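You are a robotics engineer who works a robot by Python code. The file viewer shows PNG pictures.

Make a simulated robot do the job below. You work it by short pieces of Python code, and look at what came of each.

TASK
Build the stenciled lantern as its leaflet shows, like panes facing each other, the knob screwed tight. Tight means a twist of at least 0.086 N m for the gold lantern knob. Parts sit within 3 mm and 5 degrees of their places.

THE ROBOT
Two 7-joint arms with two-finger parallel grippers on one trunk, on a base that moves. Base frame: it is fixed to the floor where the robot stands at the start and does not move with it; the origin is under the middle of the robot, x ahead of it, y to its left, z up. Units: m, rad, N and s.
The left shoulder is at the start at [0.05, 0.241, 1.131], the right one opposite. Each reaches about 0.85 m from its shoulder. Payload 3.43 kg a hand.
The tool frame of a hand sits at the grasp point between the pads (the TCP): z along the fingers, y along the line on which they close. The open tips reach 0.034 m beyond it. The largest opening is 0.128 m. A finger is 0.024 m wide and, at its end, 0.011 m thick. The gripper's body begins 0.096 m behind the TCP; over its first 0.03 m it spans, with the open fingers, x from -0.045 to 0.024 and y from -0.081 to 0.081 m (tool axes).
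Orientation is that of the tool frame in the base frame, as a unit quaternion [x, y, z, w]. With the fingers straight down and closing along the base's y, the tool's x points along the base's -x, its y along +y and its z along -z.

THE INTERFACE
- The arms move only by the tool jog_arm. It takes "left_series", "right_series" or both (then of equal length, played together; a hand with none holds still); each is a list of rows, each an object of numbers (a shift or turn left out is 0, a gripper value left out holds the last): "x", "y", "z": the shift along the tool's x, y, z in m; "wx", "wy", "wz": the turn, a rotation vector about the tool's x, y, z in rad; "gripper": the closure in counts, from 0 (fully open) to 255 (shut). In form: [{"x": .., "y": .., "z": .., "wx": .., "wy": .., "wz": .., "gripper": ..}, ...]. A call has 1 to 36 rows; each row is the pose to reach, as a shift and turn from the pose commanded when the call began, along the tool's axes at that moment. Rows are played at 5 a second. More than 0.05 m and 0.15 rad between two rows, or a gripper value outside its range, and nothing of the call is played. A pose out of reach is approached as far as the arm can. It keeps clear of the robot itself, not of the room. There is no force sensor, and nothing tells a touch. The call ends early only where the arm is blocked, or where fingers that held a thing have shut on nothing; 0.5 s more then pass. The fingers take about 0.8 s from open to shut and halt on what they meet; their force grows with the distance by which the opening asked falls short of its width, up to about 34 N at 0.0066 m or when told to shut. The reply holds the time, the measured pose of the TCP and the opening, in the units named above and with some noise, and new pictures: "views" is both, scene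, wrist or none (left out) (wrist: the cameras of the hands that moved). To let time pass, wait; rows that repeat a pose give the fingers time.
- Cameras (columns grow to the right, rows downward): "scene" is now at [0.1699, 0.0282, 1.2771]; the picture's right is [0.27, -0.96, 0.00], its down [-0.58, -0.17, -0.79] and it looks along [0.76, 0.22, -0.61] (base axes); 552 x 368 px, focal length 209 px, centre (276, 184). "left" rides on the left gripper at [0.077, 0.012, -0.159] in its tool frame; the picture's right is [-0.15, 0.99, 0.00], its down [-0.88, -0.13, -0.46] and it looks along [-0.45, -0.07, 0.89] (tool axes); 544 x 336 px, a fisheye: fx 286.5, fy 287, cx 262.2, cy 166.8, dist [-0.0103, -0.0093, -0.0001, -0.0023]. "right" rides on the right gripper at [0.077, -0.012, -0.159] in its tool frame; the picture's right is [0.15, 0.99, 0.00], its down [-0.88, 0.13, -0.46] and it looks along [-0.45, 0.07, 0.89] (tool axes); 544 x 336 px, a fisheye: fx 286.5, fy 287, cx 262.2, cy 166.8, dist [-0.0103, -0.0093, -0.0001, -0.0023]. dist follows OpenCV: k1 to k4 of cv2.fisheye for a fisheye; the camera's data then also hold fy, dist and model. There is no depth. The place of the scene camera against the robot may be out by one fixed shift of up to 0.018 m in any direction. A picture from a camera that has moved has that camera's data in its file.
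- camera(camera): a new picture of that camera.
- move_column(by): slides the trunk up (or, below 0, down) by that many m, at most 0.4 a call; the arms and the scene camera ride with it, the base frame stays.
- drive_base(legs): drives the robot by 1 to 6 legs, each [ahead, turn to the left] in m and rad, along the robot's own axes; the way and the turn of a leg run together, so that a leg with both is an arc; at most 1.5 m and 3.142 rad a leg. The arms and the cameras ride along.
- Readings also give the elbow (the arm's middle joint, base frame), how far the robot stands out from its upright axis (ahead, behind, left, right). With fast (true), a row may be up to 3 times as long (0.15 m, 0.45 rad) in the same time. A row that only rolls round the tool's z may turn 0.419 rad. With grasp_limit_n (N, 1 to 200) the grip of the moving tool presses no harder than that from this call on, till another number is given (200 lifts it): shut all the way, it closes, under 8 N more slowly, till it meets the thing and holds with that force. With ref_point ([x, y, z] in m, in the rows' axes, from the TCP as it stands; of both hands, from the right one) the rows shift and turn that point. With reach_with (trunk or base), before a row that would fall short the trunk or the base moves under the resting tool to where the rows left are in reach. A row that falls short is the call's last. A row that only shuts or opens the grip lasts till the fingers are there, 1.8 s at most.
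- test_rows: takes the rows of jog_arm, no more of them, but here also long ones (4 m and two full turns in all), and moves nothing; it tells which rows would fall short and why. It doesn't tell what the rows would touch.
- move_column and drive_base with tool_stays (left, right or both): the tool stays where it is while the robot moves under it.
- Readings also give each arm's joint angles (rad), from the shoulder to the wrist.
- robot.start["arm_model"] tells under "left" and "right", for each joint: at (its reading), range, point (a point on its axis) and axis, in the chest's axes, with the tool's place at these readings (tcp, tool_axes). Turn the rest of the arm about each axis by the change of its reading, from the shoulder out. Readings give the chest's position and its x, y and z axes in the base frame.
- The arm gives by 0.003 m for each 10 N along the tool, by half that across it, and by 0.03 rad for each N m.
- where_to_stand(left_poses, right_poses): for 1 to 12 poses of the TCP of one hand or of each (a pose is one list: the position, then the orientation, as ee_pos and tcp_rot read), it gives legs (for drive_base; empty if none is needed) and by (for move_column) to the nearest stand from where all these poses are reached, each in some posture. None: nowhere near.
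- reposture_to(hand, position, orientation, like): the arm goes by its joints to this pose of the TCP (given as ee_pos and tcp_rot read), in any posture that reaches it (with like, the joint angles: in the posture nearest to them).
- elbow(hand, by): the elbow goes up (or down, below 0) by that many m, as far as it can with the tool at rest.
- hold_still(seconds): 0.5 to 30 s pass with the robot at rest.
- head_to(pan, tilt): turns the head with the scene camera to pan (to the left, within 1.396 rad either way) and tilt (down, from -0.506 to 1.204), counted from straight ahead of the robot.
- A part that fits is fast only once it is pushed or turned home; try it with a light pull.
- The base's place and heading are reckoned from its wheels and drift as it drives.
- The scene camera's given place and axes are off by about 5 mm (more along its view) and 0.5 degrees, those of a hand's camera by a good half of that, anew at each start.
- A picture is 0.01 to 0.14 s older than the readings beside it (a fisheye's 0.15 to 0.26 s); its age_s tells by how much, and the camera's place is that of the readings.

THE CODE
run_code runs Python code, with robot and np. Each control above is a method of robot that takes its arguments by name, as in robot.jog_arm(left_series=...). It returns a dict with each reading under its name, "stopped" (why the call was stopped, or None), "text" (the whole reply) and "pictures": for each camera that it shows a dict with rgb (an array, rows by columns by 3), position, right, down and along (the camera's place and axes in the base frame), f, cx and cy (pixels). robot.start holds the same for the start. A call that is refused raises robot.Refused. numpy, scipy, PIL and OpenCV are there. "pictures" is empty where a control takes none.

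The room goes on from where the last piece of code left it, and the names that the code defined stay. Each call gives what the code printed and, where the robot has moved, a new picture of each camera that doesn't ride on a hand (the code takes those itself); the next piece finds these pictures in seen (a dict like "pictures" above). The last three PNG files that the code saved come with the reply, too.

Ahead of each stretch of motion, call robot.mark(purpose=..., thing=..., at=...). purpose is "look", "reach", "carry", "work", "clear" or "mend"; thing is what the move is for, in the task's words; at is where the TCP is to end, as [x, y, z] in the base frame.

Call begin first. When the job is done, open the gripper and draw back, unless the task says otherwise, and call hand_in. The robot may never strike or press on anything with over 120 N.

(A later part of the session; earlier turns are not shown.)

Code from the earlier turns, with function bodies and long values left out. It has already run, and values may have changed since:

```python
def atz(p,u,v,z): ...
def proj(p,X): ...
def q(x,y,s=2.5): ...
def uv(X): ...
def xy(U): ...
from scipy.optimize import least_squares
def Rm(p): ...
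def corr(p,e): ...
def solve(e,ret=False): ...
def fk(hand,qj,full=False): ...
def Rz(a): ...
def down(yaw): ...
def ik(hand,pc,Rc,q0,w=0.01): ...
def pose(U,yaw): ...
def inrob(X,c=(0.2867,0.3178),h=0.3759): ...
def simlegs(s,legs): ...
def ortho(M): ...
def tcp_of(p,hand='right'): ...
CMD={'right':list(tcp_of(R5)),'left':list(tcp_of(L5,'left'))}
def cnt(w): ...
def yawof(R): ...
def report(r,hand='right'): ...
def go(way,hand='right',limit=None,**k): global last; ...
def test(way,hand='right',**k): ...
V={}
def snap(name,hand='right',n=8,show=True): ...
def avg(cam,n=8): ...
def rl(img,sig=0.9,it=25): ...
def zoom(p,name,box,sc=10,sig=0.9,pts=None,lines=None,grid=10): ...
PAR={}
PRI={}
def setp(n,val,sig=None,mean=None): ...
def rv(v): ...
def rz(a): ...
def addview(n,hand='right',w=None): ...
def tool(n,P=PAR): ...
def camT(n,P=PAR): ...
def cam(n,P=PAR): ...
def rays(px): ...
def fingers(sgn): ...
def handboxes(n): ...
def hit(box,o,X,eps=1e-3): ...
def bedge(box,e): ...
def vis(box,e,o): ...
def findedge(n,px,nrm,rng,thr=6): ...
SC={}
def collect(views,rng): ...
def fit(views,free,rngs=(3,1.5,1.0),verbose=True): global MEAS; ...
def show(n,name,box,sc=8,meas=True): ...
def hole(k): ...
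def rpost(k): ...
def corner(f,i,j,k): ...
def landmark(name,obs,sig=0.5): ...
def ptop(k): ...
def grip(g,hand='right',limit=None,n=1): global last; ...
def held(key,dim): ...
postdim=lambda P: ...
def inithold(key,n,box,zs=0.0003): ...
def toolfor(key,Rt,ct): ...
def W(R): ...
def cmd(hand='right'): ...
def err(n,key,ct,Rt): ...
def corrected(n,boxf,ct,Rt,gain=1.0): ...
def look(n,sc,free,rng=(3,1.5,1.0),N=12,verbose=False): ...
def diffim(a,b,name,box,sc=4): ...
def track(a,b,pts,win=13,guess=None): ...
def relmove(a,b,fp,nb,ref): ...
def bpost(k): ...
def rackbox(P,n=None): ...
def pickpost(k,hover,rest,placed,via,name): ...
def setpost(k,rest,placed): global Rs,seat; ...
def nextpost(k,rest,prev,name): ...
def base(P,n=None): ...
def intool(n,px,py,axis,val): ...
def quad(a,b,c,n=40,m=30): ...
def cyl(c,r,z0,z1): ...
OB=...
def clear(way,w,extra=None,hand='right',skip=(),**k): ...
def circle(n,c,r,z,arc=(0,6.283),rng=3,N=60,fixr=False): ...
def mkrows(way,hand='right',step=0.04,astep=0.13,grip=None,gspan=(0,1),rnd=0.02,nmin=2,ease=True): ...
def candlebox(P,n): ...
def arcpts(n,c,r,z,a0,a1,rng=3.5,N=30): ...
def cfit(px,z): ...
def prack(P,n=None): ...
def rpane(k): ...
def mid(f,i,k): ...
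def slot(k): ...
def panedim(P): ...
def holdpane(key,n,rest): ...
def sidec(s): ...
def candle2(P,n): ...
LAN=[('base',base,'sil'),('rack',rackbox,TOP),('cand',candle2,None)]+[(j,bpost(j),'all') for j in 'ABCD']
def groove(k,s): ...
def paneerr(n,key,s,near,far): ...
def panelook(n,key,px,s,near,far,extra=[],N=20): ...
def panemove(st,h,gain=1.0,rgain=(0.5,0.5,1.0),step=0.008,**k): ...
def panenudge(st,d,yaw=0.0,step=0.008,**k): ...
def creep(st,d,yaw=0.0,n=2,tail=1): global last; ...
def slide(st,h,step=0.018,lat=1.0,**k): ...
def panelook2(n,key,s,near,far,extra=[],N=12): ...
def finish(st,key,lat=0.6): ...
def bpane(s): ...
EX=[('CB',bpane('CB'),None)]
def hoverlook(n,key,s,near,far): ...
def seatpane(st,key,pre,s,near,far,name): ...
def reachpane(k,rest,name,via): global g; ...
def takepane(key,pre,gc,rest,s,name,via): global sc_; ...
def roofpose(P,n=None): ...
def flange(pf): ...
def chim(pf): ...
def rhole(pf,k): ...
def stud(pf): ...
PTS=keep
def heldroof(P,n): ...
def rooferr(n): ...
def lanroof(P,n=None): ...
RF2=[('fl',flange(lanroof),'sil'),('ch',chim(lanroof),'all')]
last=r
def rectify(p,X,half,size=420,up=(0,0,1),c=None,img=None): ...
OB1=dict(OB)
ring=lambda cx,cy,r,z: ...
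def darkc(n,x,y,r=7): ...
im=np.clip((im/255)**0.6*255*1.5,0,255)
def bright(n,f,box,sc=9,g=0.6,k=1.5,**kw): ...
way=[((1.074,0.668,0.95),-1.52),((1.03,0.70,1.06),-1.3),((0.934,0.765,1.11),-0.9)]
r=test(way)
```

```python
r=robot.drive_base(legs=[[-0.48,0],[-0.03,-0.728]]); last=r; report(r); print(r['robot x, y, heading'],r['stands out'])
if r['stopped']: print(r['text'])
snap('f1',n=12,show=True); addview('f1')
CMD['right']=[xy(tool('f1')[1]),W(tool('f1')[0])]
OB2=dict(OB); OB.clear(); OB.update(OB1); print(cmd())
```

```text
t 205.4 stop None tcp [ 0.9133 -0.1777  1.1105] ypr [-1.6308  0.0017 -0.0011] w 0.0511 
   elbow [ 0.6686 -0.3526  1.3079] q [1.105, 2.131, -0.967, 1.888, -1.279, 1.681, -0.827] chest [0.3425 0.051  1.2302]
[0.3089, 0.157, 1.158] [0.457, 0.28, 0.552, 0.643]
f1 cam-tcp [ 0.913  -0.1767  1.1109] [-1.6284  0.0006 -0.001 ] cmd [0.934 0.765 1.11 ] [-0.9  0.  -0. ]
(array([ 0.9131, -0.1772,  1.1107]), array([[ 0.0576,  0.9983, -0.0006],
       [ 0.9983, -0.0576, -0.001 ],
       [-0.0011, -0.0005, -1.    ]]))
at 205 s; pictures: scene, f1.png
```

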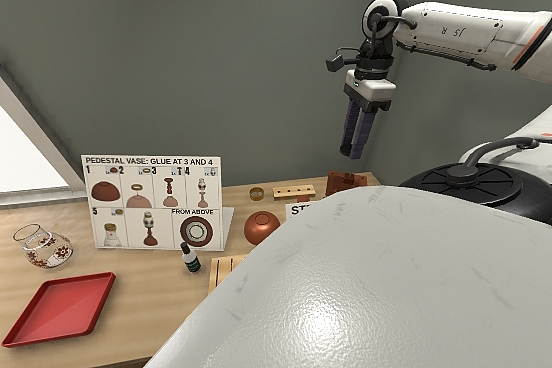

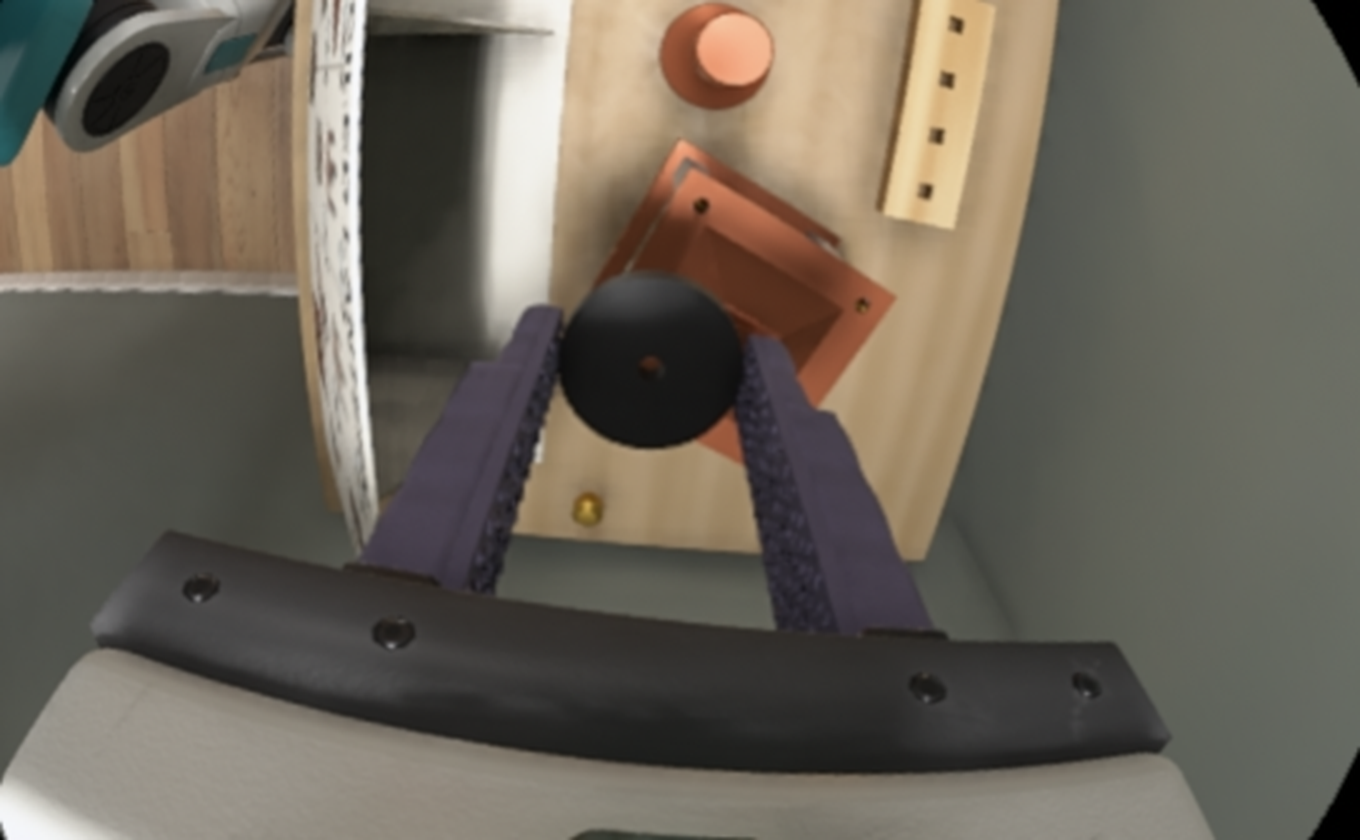

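```python
print([(a,c) for a,b,c in LAN+EX+RF2])
c=cam('f1')
for nm,px,z in [('knob',(588,508),0.772),('h1',(702,206),0.9157),('h2',(862,304),0.9157),('c1',(694,163),0.9157),('c2',(896,296),0.9157),('stick',(735,49),0.885)]:
    print(nm,atz(c,*q(*px),z))
R,cc=lanroof(PAR)
print([ (cc+R@np.array([sx*.0501,sy*.0501,0.0056])).round(4) for sx in (1,-1) for sy in (1,-1)])
print(PAR['rack'],PRI['rack'],PRI['base'])
```

```text
[('base', 'sil'), ('rack', [(0, 0, 1), (0, 1, 1), (1, 0, 1), (1, 1, 1)]), ('cand', None), ('A', 'all'), ('B', 'all'), ('C', 'all'), ('D', 'all'), ('CB', None), ('AD', None), ('DB', None), ('AC', None), ('fl', 'sil'), ('ch', 'all')]
knob [ 0.8814 -0.4413  0.772 ]
h1 [ 0.9347 -0.1598  0.9157]
h2 [ 1.0248 -0.2007  0.9157]
c1 [ 0.9285 -0.1388  0.9157]
c2 [ 1.0428 -0.1937  0.9157]
stick [ 0.9447 -0.0787  0.885 ]
[array([ 1.0306, -0.206 ,  0.916 ]), array([ 0.9883, -0.2968,  0.9152]), array([ 0.9397, -0.1637,  0.9159]), array([ 0.8975, -0.2545,  0.915 ])]
[ 1.1074 -0.1546 -0.0354  0.0415  0.7804] (array([ 1.1066, -0.154 , -0.04  ,  0.0414,  0.784 ]), array([1., 1., 1., 1., 1.])) (array([ 0.964, -0.233, -0.44 ]), array([1., 1., 1.]))
at 205 s; pictures: none, as the robot has not moved
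```

```python
base_old=PAR['base'].copy(); rack_old=PAR['rack'].copy()
PAR['base'][:2]+=[-0.0053,0.0046]; PAR['rack'][:2]+=[-0.0053,0.0046]
SC['f1']=LAN+EX+RF2
def discbox(P,n): R,t=tool(n,P); return R,t,np.array([-.0275,-.027,.026]),np.array([.0275,.027,.035])
SCD=[(a,b,(None if a in ('rack','A','B','C','D') else c)) for a,b,c in LAN+EX+RF2]+[('disc',discbox,None)]
SC['f1']=SCD
fit(['f1'],['v_f1','base'])
show('f1','f1.png',(200,30,400,220),6)
# disc in hand
def discfit(n,x0=(0,0,0.0345,0.004),verbose=True):
    x=np.array(x0,float); c=cam(n); R,t=tool(n)
    for rng in (2,1.0,0.8):
        obs=[]
        for arc,which in (((-1.15,1.15),0),((np.pi-1.15,np.pi+1.15),1)):
            a=np.linspace(*arc,30); D=np.c_[np.cos(a),np.sin(a),0*a]; X=t+(np.r_[x[:2],x[2]-which*x[3]]+0.026*D)@R.T; px=proj(c,X)
            tg=proj(c,X+1e-4*np.c_[-D[:,1],D[:,0],0*a]@R.T)-px; tg/=np.linalg.norm(tg,axis=1)[:,None]; nr=np.c_[-tg[:,1],tg[:,0]]
            m,k=findedge(n,px,nr,rng); obs.append(m[k])
        def f(x):
            out=[]
            for which,m in enumerate(obs):
                Y=np.array([intool(n,*p_,2,x[2]-which*x[3]) for p_ in m]); out.append((np.linalg.norm(Y[:,:2]-x[:2],axis=1)-0.026)/0.00015)
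            return np.r_[np.concatenate(out),(x[2]-0.035)/0.0003]
        s=least_squares(f,x,loss='cauchy',x_scale=.001); x=s.x
    if verbose: print(n,'disc in tool',x*1000,np.median(np.abs(s.fun)))
    return x
for n in ('e4','e5','e6','f1'): discfit(n)
bright('e6','e6.png',(245,133,275,163),30,sig=0.85)
bright('e5','e5.png',(220,100,300,185),12,sig=0.85)
```

```text
edges 3 pts 28 med|r| 0.394
point res [[33.6, -12.9], [-64.7, -57.2], [8.1, -113.9]]
  v_f1 [-0.0457  0.1138  0.1058  0.6176  0.2379  0.0548] +- [0.0005 0.0005 0.0006 0.001  0.0011 0.0014]
  base [ 0.8764  0.0788 -0.7826] +- [0.0006 0.0006 0.0067]
e4 disc in tool [-0.2905 -0.2017 34.9993  4.2474] 0.31748153967175086
e5 disc in tool [-1.4767  0.0464 39.814   6.6351] 0.44622218184695955
e6 disc in tool [-1.9781  0.0534 41.8207  7.3367] 0.8970675202793489
f1 disc in tool [-0.1545 -0.2573 35.0751  3.4405] 1.0159603871135368
at 205 s; pictures: f1.png, e6.png, e5.png
```

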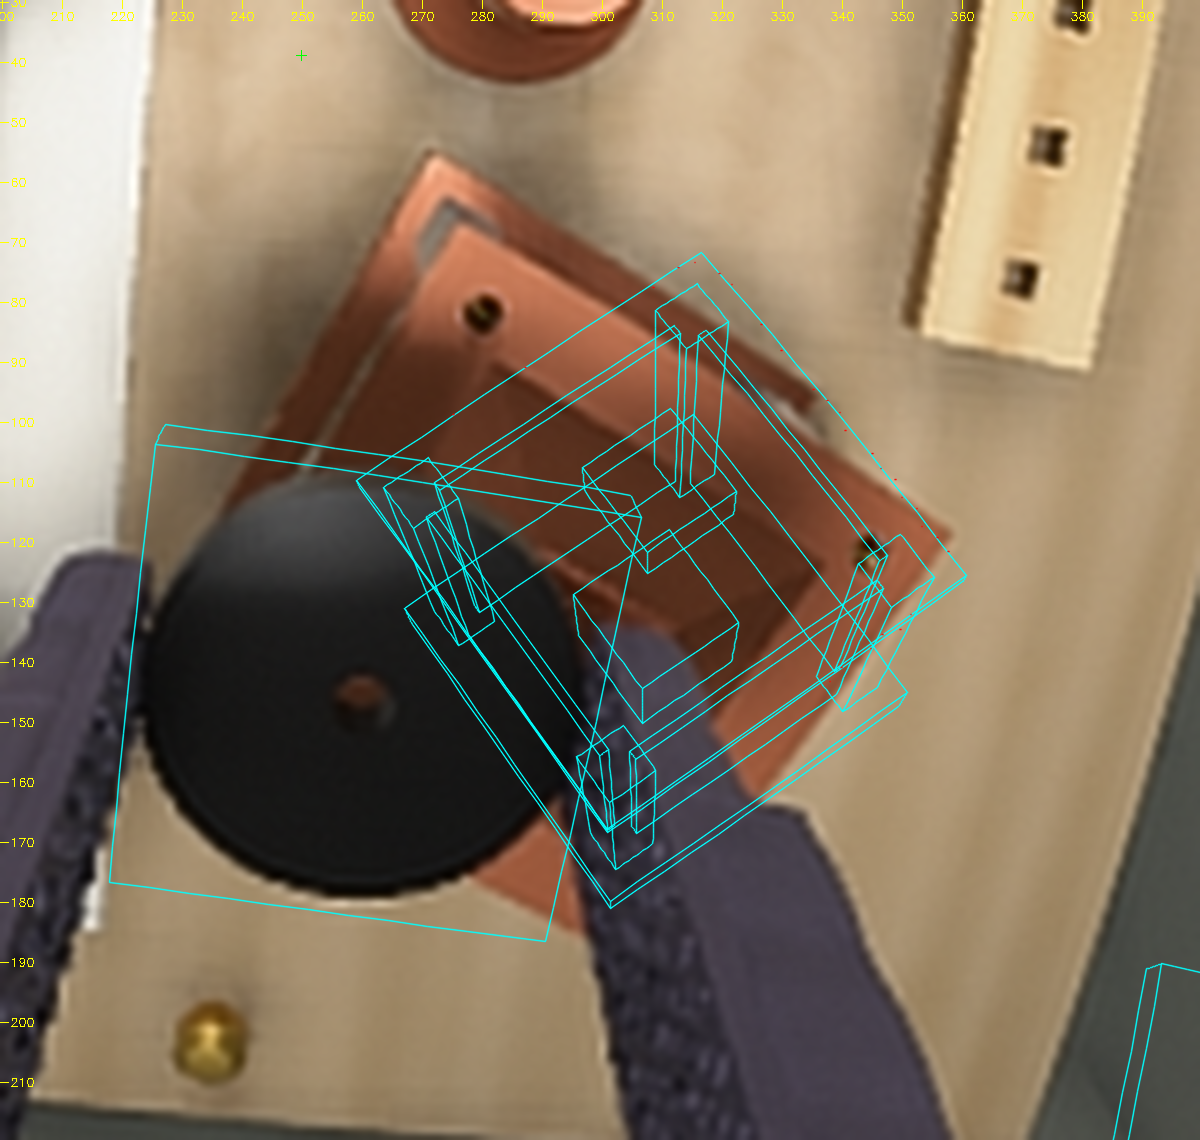

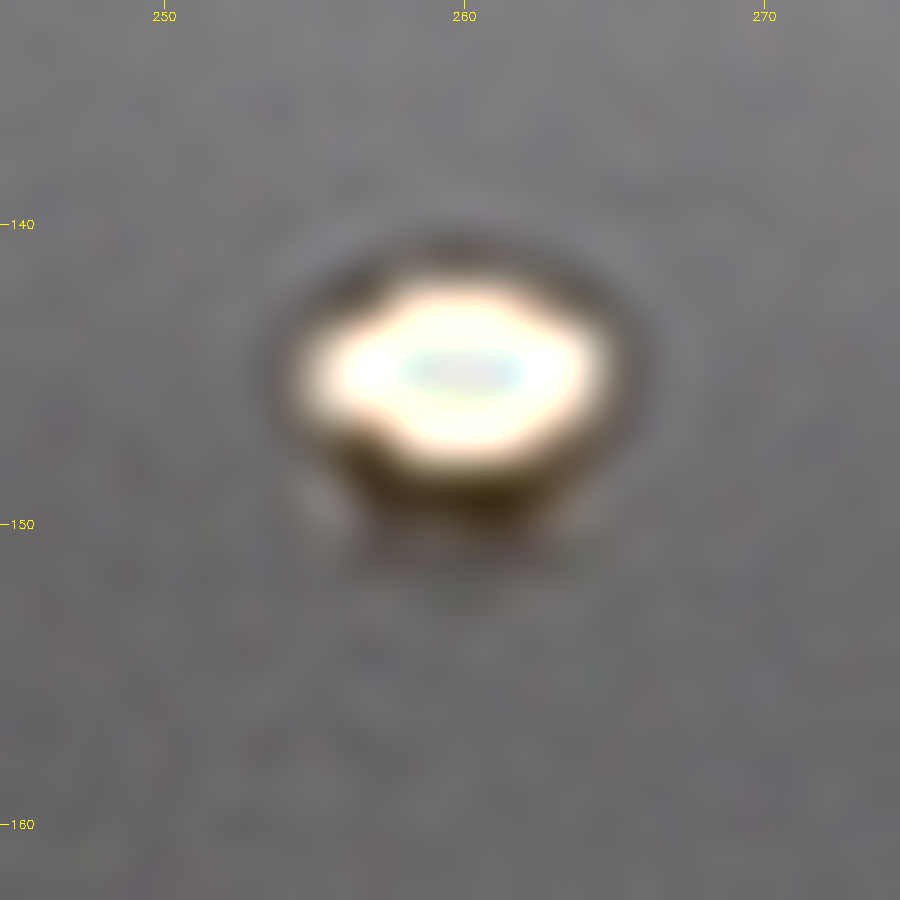

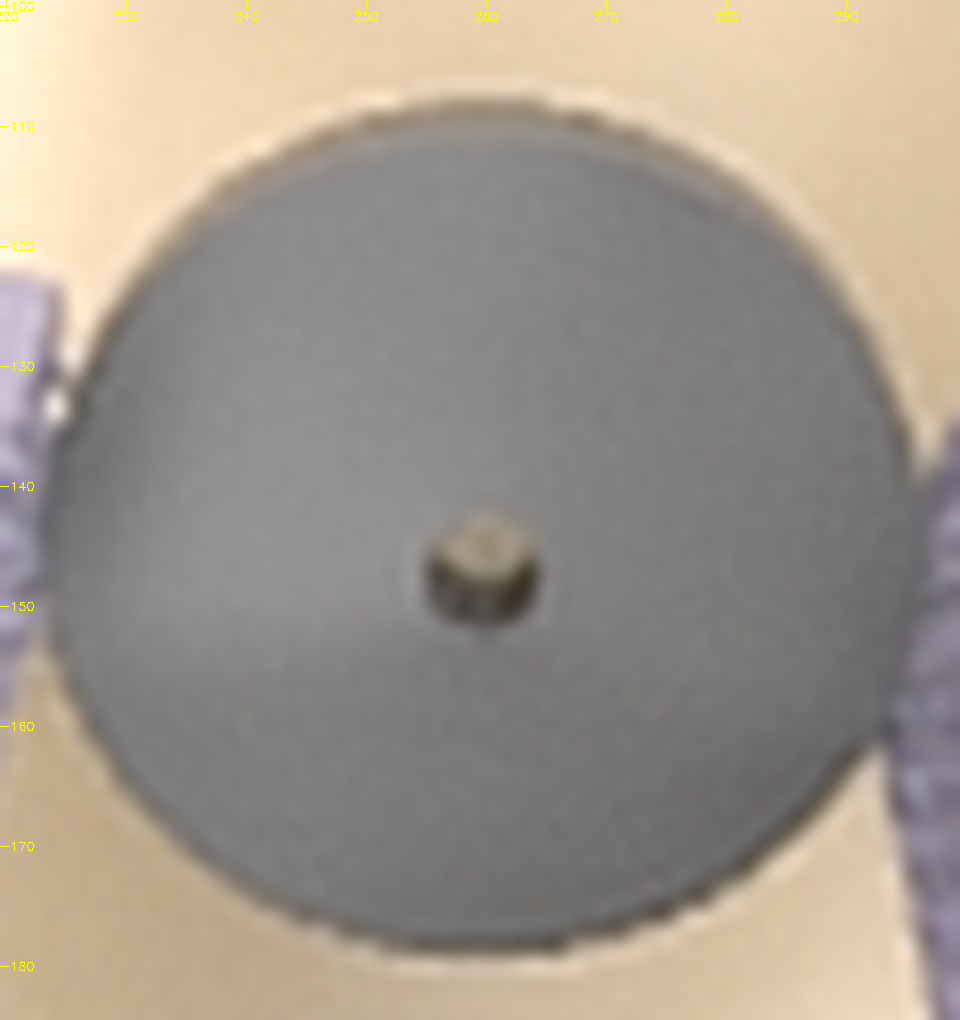

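```python
print(sorted(V.keys()))
print(set(t[0] for t in PTS))
PTS[:]=[t for t in PTS if t[0] not in ('f1','e3','e4','e5','e6')]
PAR['base']=base_old+[-0.0053,0.0046,0]; PAR['v_f1'][:]=0
fit(['f1'],['v_f1','base'])
show('f1','f1.png',(200,30,400,220),6)
for z in (0.034,0.035,0.036): print(intool('e5',259.95,143.0,2,z)*1000,intool('e5',259.85,147.3,2,z-0.008)*1000)
```

```text
['a1', 'a10', 'a11', 'a12', 'a13', 'a14', 'a2', 'a3', 'a4', 'a5', 'a6', 'a7', 'a8', 'a9', 'b1', 'b2', 'b3', 'b4', 'c1', 'c2', 'c3', 'c4', 'd1', 'd2', 'd3', 'd4', 'e1', 'e2', 'e3', 'e4', 'e5', 'e6', 'f1', 'f2', 'f3', 'f4', 'f5', 'g11', 'g12', 'g13', 'g14', 'g15', 'g16', 'g1e', 'g1f', 'g21', 'g22', 'g23', 'g24', 'g25', 'g2e', 'g2f', 'k1', 'k2', 'k3', 'k4', 'k5', 'k6', 'k7', 'k8', 'k9', 'r4', 'r5', 'w11', 'w12', 'w13', 'w14', 'w15', 'w16', 'w17', 'w18', 'w19', 'w1a', 'w1b', 'w1c', 'w1d', 'w1e', 'w1f', 'w21', 'w22', 'w23', 'w24', 'w25', 'w2e', 'w2f']
{'g11', 'g14', 'w1c', 'w16', 'w17', 'c3', 'w25', 'w18', 'g24', 'k5', 'a1', 'a2', 'f1', 'k2', 'w13', 'w1a', 'w14', 'g25', 'w11', 'a3', 'w19', 'r4', 'k1', 'g21', 'k4', 'w24', 'r5', 'w15', 'g13', 'a5', 'w1b', 'g16', 'a4', 'g15'}
edges 5 pts 85 med|r| 0.269
  v_f1 [ 0.     -0.      0.0008  0.0012 -0.0005 -0.    ] +- [0.0006 0.0006 0.0005 0.0014 0.0014 0.0015]
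  base [ 0.9588 -0.2262 -0.433 ] +- [0.0007 0.0007 0.0042]
[-0.0278 -0.0358 34.    ] [ 0.0613 -0.0369 26.    ]
[-0.4358  0.016  35.    ] [-0.3642  0.0171 27.    ]
[-0.8438  0.0679 36.    ] [-0.7896  0.0712 28.    ]
at 205 s; pictures: f1.png
```

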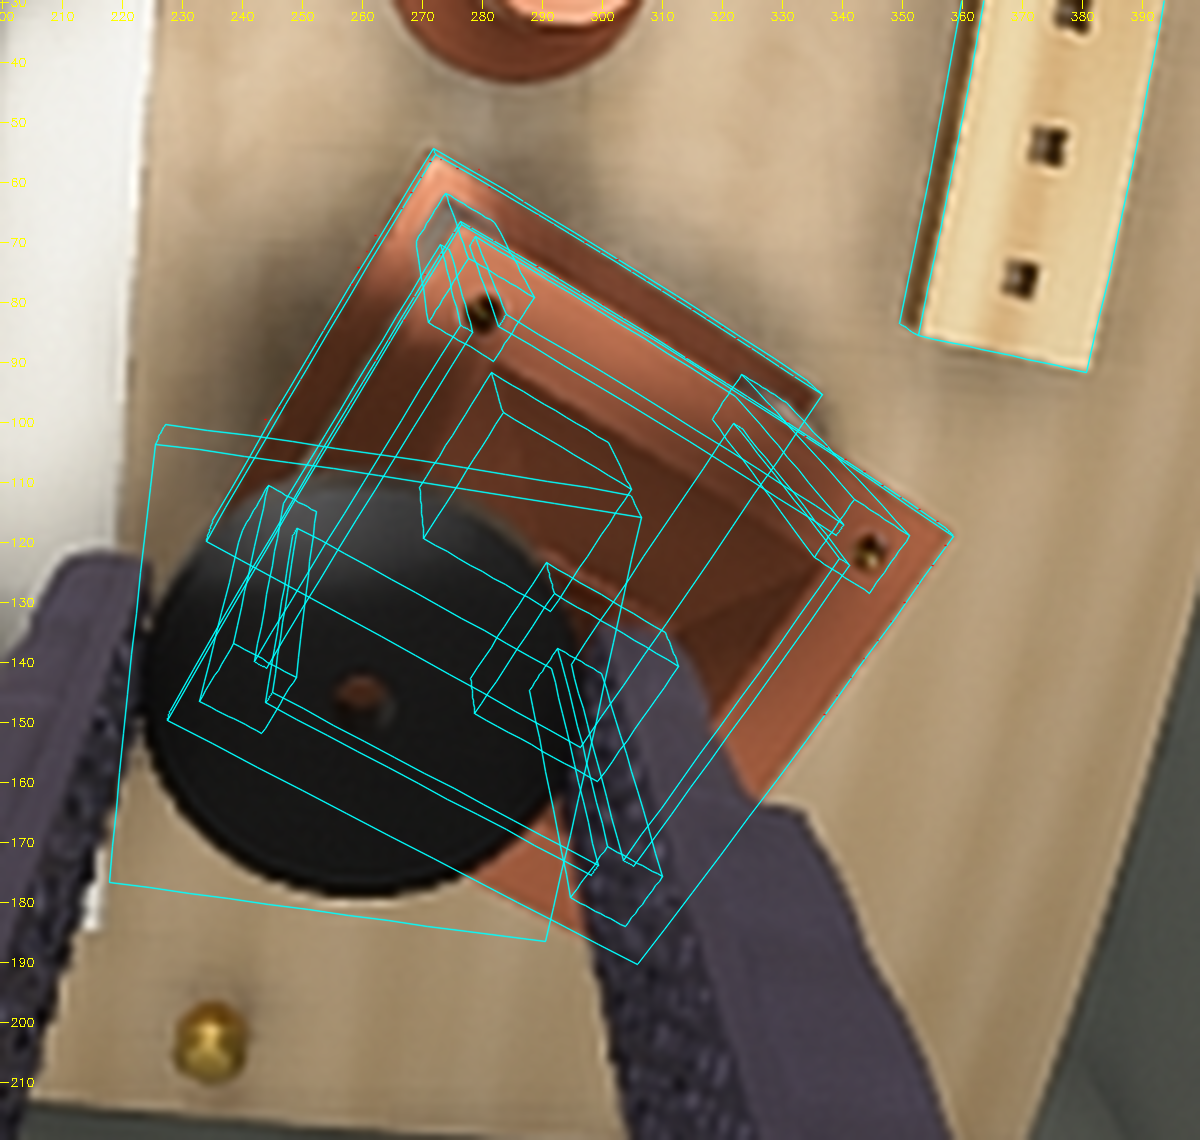

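```python
sh=np.r_[PAR['base'][:2]-base_old[:2],0]
for k in OB: OB[k]=OB1[k]+sh
S=stud(lanroof)(PAR); print(S)
way=[((S[0]-.003,S[1]+.003,1.05),-1.6),((S[0]-.0005,S[1],1.022),-1.6,0.025),((S[0]-.0005,S[1],1.008),-1.6,0.012)]
r=test(way); clear(way,0.052)
go(way,step=0.03)
HD=np.array([-0.00035,-0.00005,0.035])
def dst(n):
    R,t=tool(n); h=t+R@HD; S=stud(lanroof)(PAR); print(n,'hole-stud mm',((h-S)*1000).round(2),'tool',t,'z',R[:,2],'base',PAR['base']); return (h-S)*1000
setp('base',PAR['base'],[.001,.001,.01])
look('m1',SCD,['base'],verbose=True); dst('m1')
show('m1','m1.png',(160,10,370,220),5.5)
```

```text
[ 0.9592 -0.2265  0.9676]
7 every row is in reach
clearance {'posts': (0.057, [0.959, -0.227, 1.008])}
t 207.5 stop None tcp [ 0.9589 -0.2268  1.0108] ypr [-1.598  -0.0005  0.0028] w 0.0511 
   elbow [ 0.6876 -0.3464  1.2985] q [1.087, 2.072, -1.299, 1.702, -1.363, 1.389, -1.063] chest [0.3426 0.051  1.2302]
m1 cam-tcp [ 0.9598 -0.2267  1.0094] [-1.5975  0.0008  0.0035] cmd [ 0.9587 -0.2265  1.008 ] [-1.6  0.  -0. ]
edges 6 pts 95 med|r| 0.114
  v_m1 [ 0.0001  0.     -0.0003  0.0002 -0.0002  0.    ] +- [0.0005 0.0005 0.0003 0.0011 0.0014 0.0015]
  base [ 0.9585 -0.2262 -0.4342] +- [0.0005 0.0005 0.0023]
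m1 hole-stud mm [ 0.56 -0.42  7.26] tool [ 0.9595 -0.2267  1.0098] z [-0.0006  0.0037 -1.    ] base [ 0.9585 -0.2262 -0.4342]
at 207 s; pictures: scene, m1.png
```

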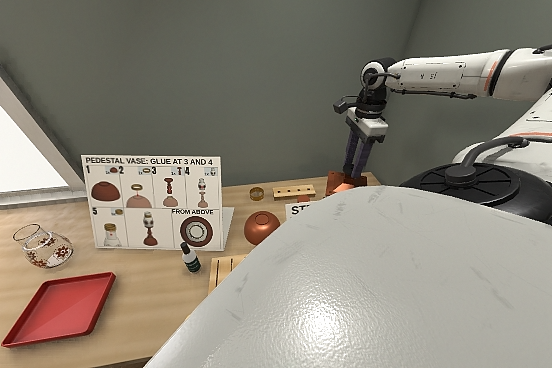

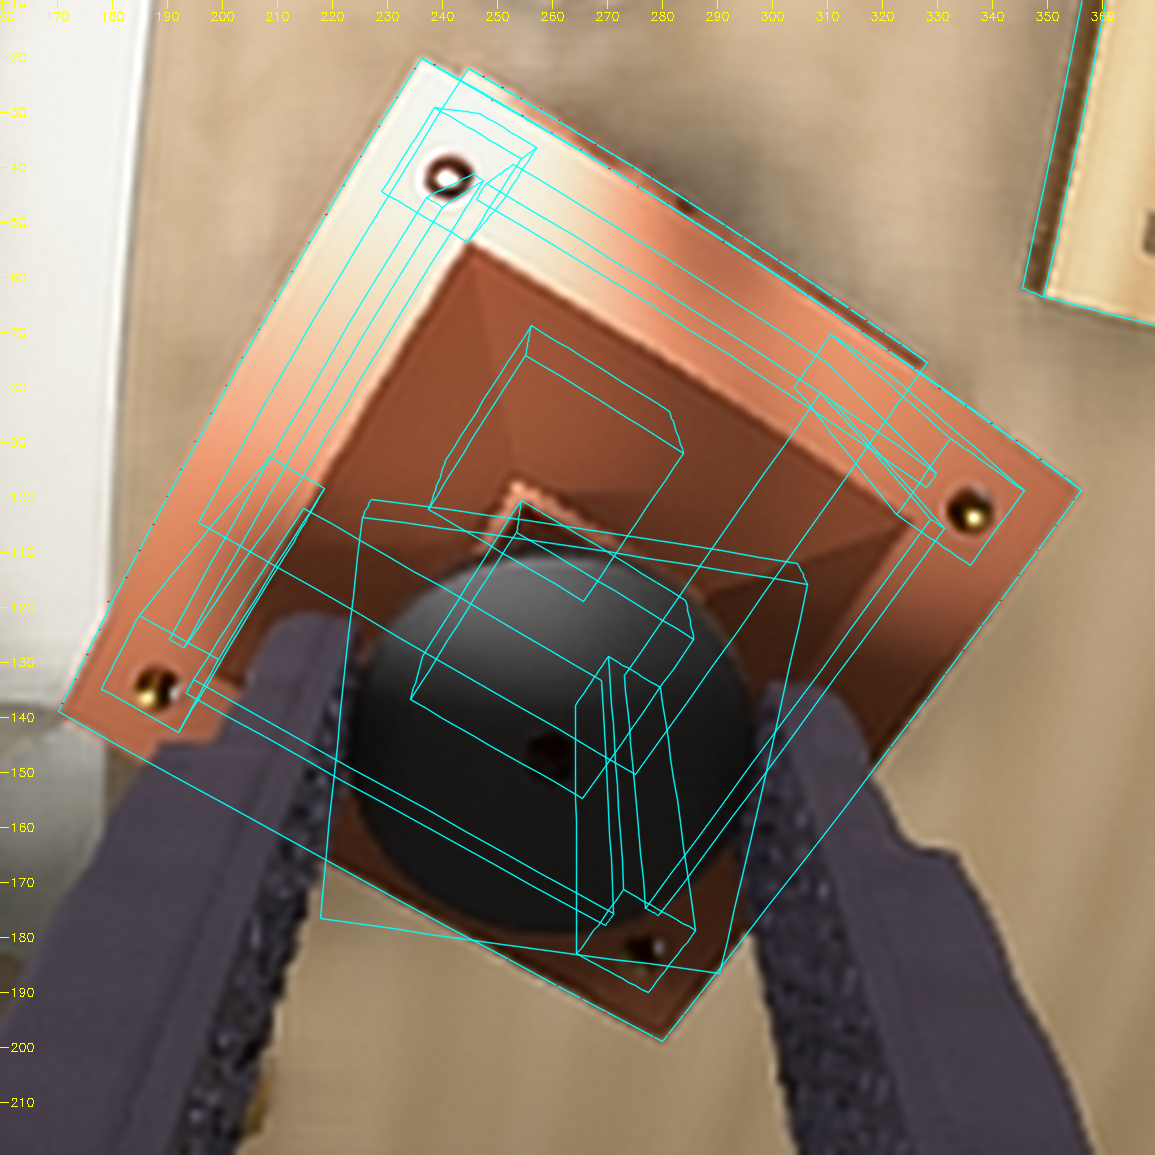

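```python
def nudge(d,yaw=0.0,n=2,tail=1): return creep((None,None,None,np.eye(3)),d,yaw,n,tail)
PAR['lr'][3]=0.004
nudge((-0.4,0.6,-5.5))
look('m2',SCD,['base'],verbose=True); dst('m2')
bright('m2','m2.png',(235,90,295,165),14,g=0.5,k=1.8,sig=0.85)
```

```text
t 208.2 stop None tcp [ 0.959  -0.2274  1.0042] ypr [-1.598  -0.0005  0.0028] w 0.0511 
   elbow [ 0.6876 -0.3464  1.2985] q [1.087, 2.072, -1.314, 1.707, -1.365, 1.37, -1.063] chest [0.3425 0.0509 1.2302]
m2 cam-tcp [ 0.9585 -0.2254  1.0043] [-1.5983  0.0019  0.0032] cmd [ 0.9583 -0.2259  1.0025] [-1.6  0.  -0. ]
edges 5 pts 97 med|r| 0.13
  v_m2 [ 0.0001  0.0001 -0.0005  0.0007 -0.0004  0.0001] +- [0.0005 0.0005 0.0002 0.0012 0.0014 0.0015]
  base [ 0.9585 -0.2265 -0.4357] +- [0.0005 0.0005 0.0022]
m2 hole-stud mm [-0.19  0.06  1.21] tool [ 0.9589 -0.2263  1.0038] z [-0.0015  0.0039 -1.    ] base [ 0.9585 -0.2265 -0.4357]
at 208 s; pictures: scene, m2.png
```

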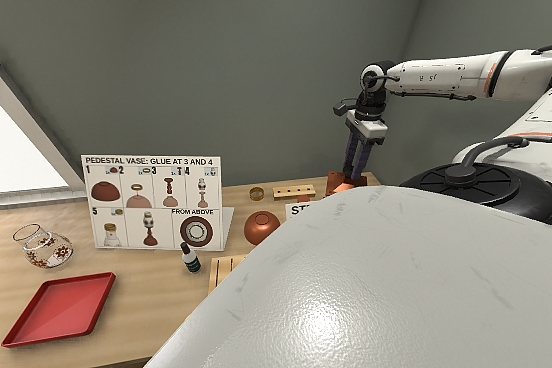

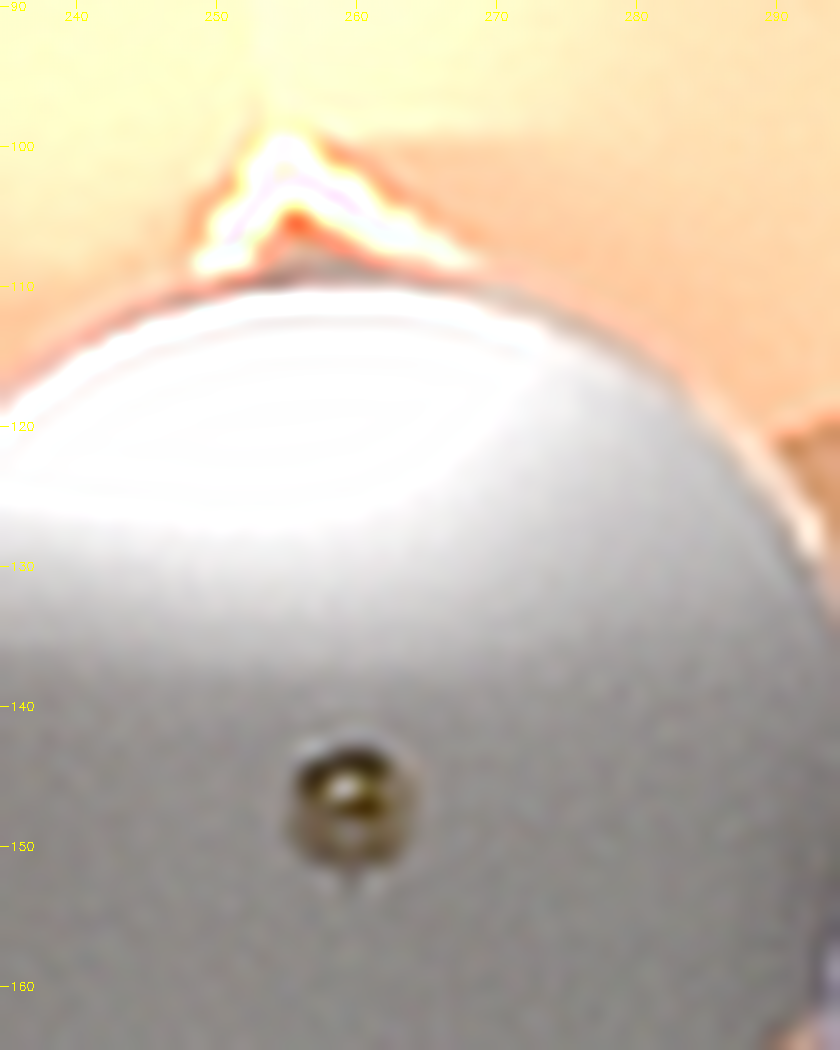

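```python
nudge((0,0,-7),n=3)
look('m3',SCD,['base'],verbose=True); dst('m3')
bright('m3','m3.png',(205,90,315,190),10,g=0.6,k=1.4,sig=0.85)
```

```text
t 209.1 stop None tcp [ 0.9581 -0.2267  0.9951] ypr [-1.598   0.0011  0.0016] w 0.0511 
   elbow [ 0.6915 -0.3475  1.292 ] q [1.11, 2.061, -1.346, 1.705, -1.381, 1.36, -1.058] chest [0.3426 0.051  1.23  ]
m3 cam-tcp [ 0.9593 -0.2252  0.9952] [-1.5998  0.0024  0.0022] cmd [ 0.9583 -0.2259  0.9955] [-1.6  0.  -0. ]
edges 5 pts 99 med|r| 0.125
  v_m3 [ 0.0002  0.      0.0009  0.0005 -0.0006  0.0001] +- [0.0005 0.0005 0.0002 0.0012 0.0014 0.0015]
  base [ 0.9583 -0.2262 -0.4383] +- [0.0005 0.0005 0.0022]
m3 hole-stud mm [ 0.01  0.13 -6.52] tool [ 0.9589 -0.2259  0.996 ] z [-0.0018  0.0027 -1.    ] base [ 0.9583 -0.2262 -0.4383]
at 209 s; pictures: scene, m3.png
```

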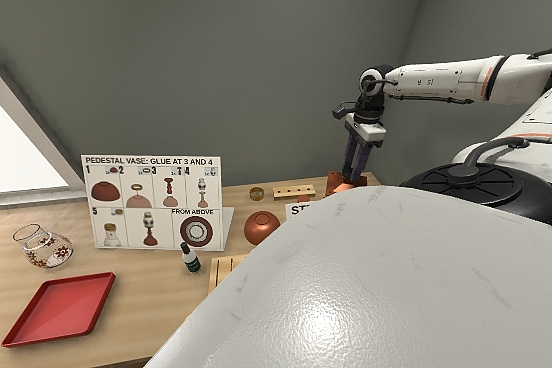

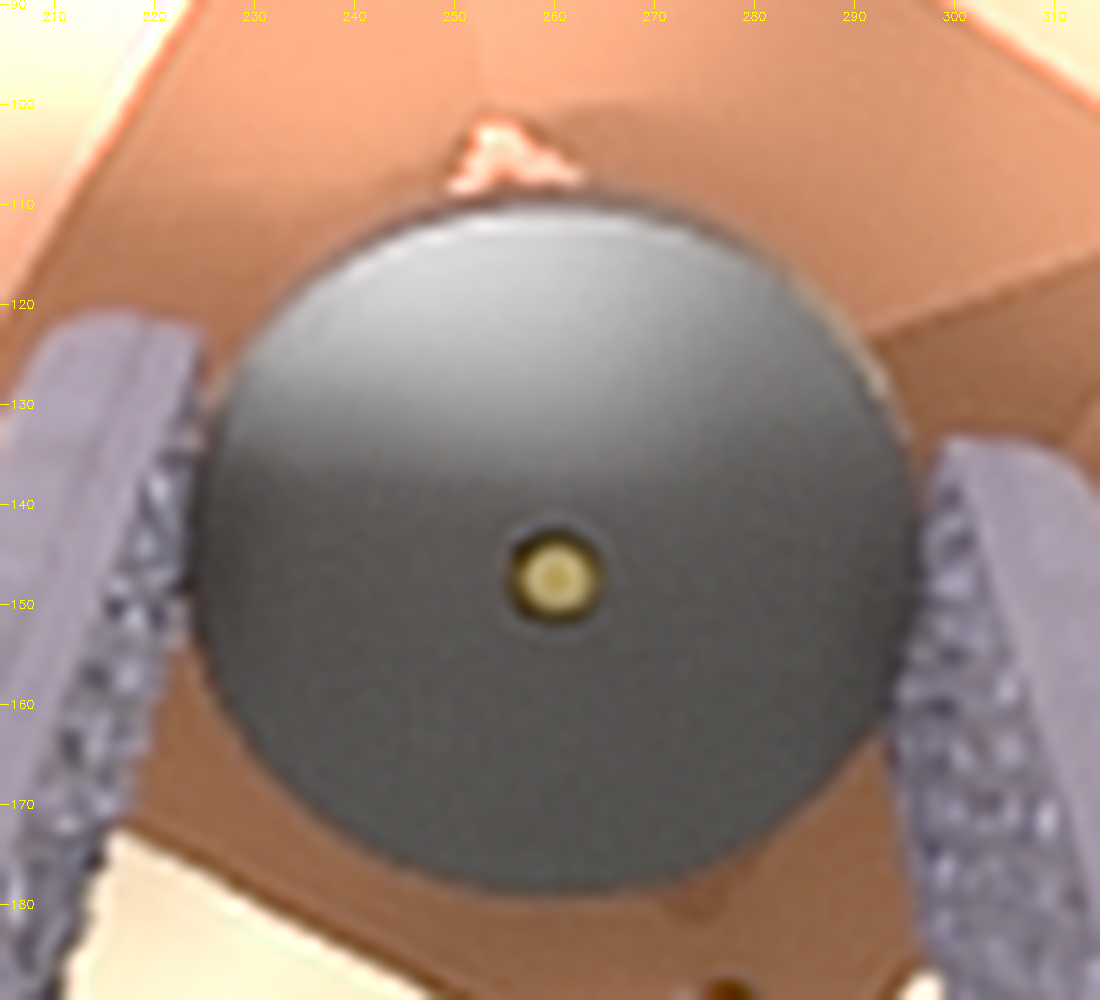

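```python
nudge((0,0,-9.8),n=3)
look('m4',SCD,['base'],verbose=True); dst('m4')
bright('m4','m4.png',(205,90,315,190),10,g=0.6,k=1.4,sig=0.85)
```

```text
t 210.2 stop None tcp [ 0.9582 -0.2261  0.9883] ypr [-1.598  -0.0005  0.0028] w 0.0511 
   elbow [ 0.6919 -0.3428  1.2881] q [1.107, 2.056, -1.367, 1.705, -1.384, 1.335, -1.056] chest [0.3423 0.0511 1.2301]
m4 cam-tcp [ 0.9587 -0.2249  0.9881] [-1.599   0.0004  0.0031] cmd [ 0.9583 -0.2259  0.9857] [-1.6  0.  -0. ]
edges 5 pts 100 med|r| 0.125
  v_m4 [ 0.0003 -0.0001 -0.0008  0.0008 -0.0004  0.0002] +- [0.0005 0.0005 0.0002 0.0012 0.0014 0.0015]
  base [ 0.9581 -0.226  -0.4421] +- [0.0005 0.0005 0.0022]
m4 hole-stud mm [  0.08   0.31 -15.22] tool [ 0.9587 -0.2256  0.9873] z [ 0.     0.004 -1.   ] base [ 0.9581 -0.226  -0.4421]
at 210 s; pictures: scene, m4.png
```

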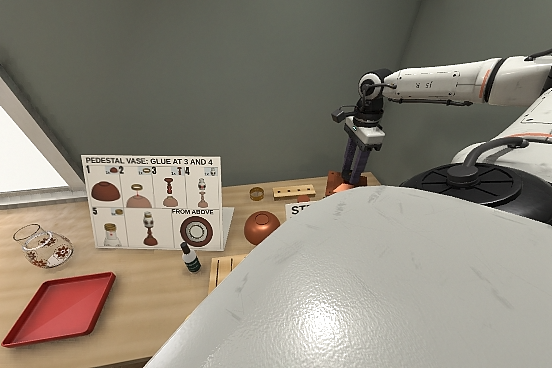

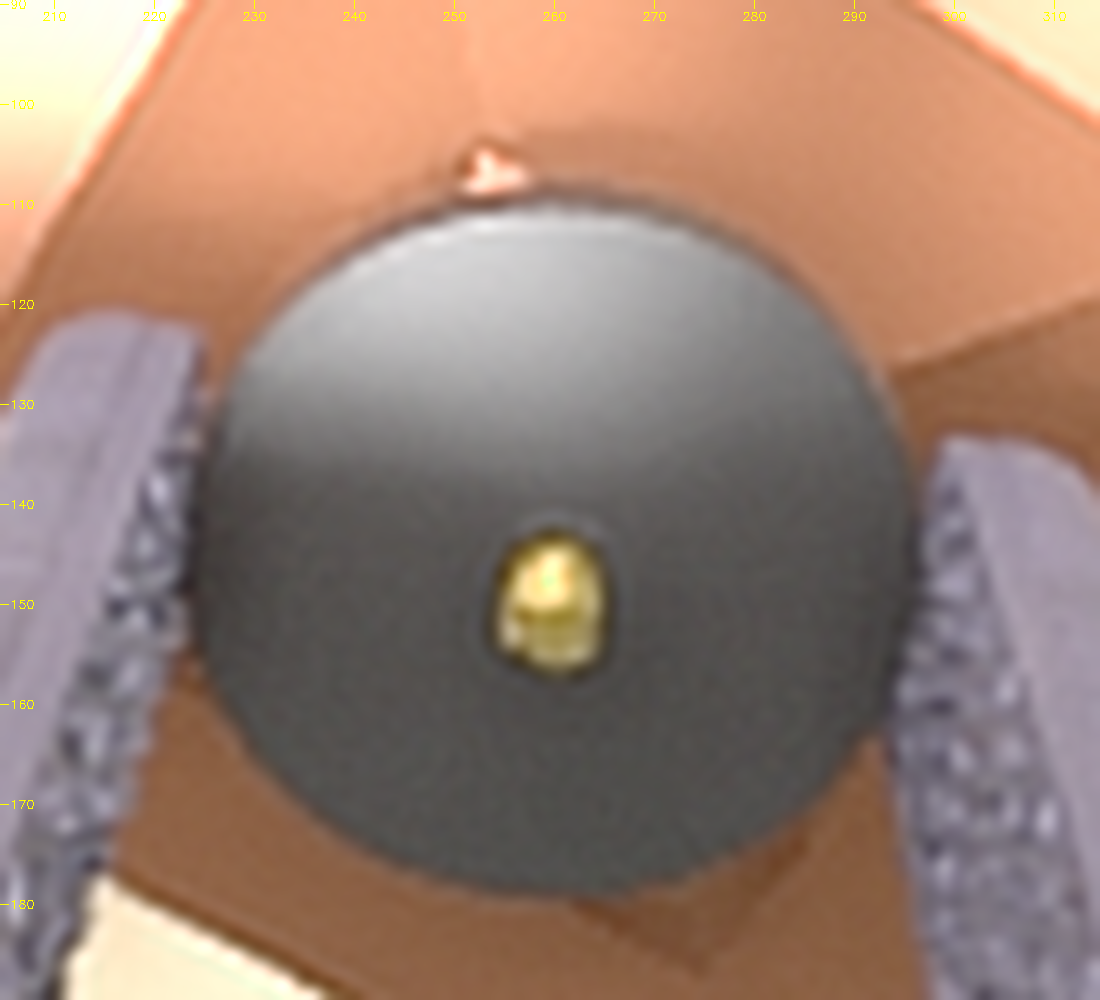

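```python
c0=cmd()[0]
robot.mark(purpose='clear',thing='black disc (lantern cap)',at=list(map(float,xy(c0+[0,0,0.02]))))
grip(cnt(0.062),limit=200)
look('m5',SCD,['base'],verbose=True); dst('m5')
bright('m5','m5.png',(205,90,315,190),10,g=0.6,k=1.4,sig=0.85)
print(track('m4','m5',[(260,178),(260,110),(260,150),(240,172),(280,172)],win=11))
print(robot.start['arm_model']['right'])
```

```text
t 211.0 stop None tcp [ 0.9585 -0.2277  0.9867] ypr [-1.598  0.    -0.   ] w 0.0622 
   elbow [ 0.6919 -0.3428  1.2881] q [1.105, 2.056, -1.37, 1.707, -1.384, 1.332, -1.056] chest [0.3425 0.051  1.23  ]
m5 cam-tcp [ 0.9575 -0.2255  0.9857] [-1.5999  0.0007  0.0028] cmd [ 0.9583 -0.2259  0.9857] [-1.6  0.  -0. ]
edges 5 pts 99 med|r| 0.123
  v_m5 [ 0.0004  0.0003 -0.0004  0.0005 -0.0003  0.0002] +- [0.0005 0.0005 0.0002 0.0011 0.0014 0.0015]
  base [ 0.9577 -0.2269 -0.4419] +- [0.0005 0.0005 0.0022]
m5 hole-stud mm [  0.16   0.45 -16.74] tool [ 0.9584 -0.2263  0.9858] z [-0.0004  0.0032 -1.    ] base [ 0.9577 -0.2269 -0.4419]
[[ 1.4134  0.8648]
 [ 0.0234  0.5929]
 [-0.0721  0.6688]
 [-0.6344  0.6882]
 [-0.6572  1.6077]]
{'at': [1.5495, 0.35535, -1.10567, 1.89857, -1.43431, 2.0094, -1.57272], 'range': [[-1.15192, 2.96706], [-0.40143, 2.56563], [-2.56563, 2.56563], [0.03491, 2.51327], [-2.86234, 2.86234], [-2.00713, 2.00713], [-3.00197, 3.00197]], 'point': [[0.05, -0.1767, 0.0], [0.05, -0.2411, 0.0], [0.1372, -0.2735, -0.0019], [0.347, -0.3322, 0.0026], [0.3669, -0.2465, 0.0459], [0.3673, -0.0618, 0.1325], [0.3673, -0.0618, 0.0775]], 'axis': [[0.0, -1.0, 0.0], [-0.0213, 0.0, -0.9998], [0.9373, -0.3479, -0.02], [-0.137, -0.4204, 0.8969], [0.0016, 0.9054, 0.4247], [-1.0, 0.0018, -0.0001], [0.0001, 0.0, -1.0]], 'slides': [False, False, False, False, False, False, False], 'tcp': [0.3673, -0.0618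, -0.1035], 'tool_axes': [[-1.0, -0.0001, -0.0001], [-0.0001, 1.0, 0.0], [0.0001, 0.0, -1.0]]}
at 211 s; pictures: scene, m5.png
```

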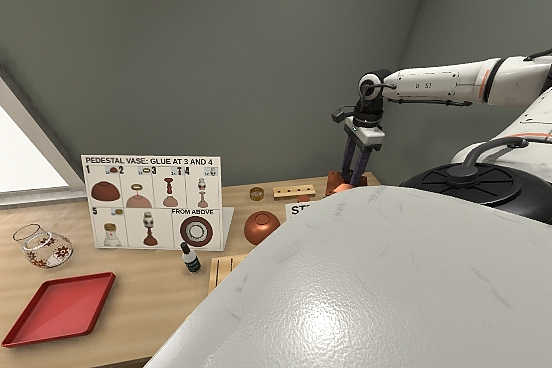

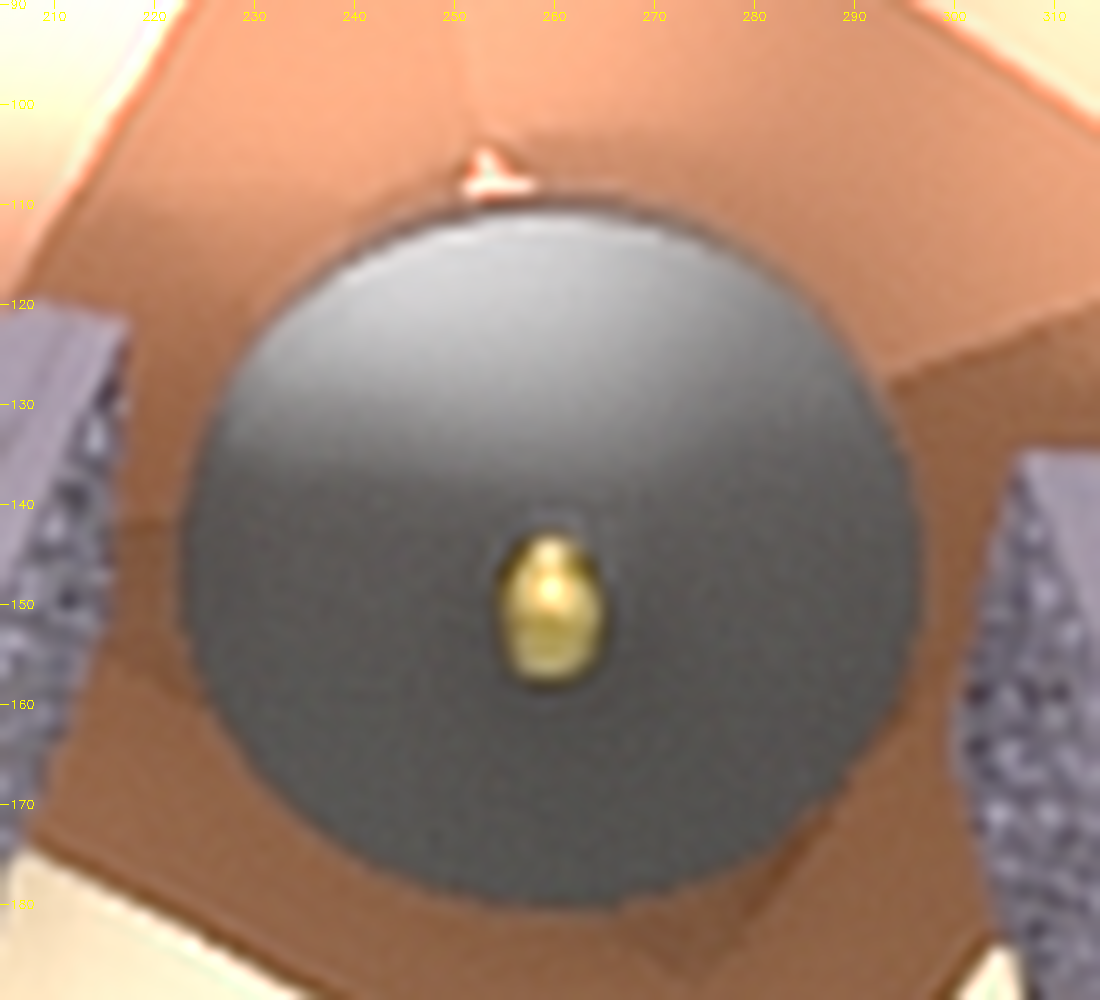

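```python
zoom(V['f1'],'z1.png',(0,90,130,135),10,sig=0.85)
zoom(V['f1'],'z2.png',(120,170,420,270),4.5,sig=0.85)
p=avg('scene',8); SCN=p
zoom(p,'z3.png',(320,35,552,200),6,sig=0.5)
```

```text
at 211 s; pictures: z1.png, z2.png, z3.png
```

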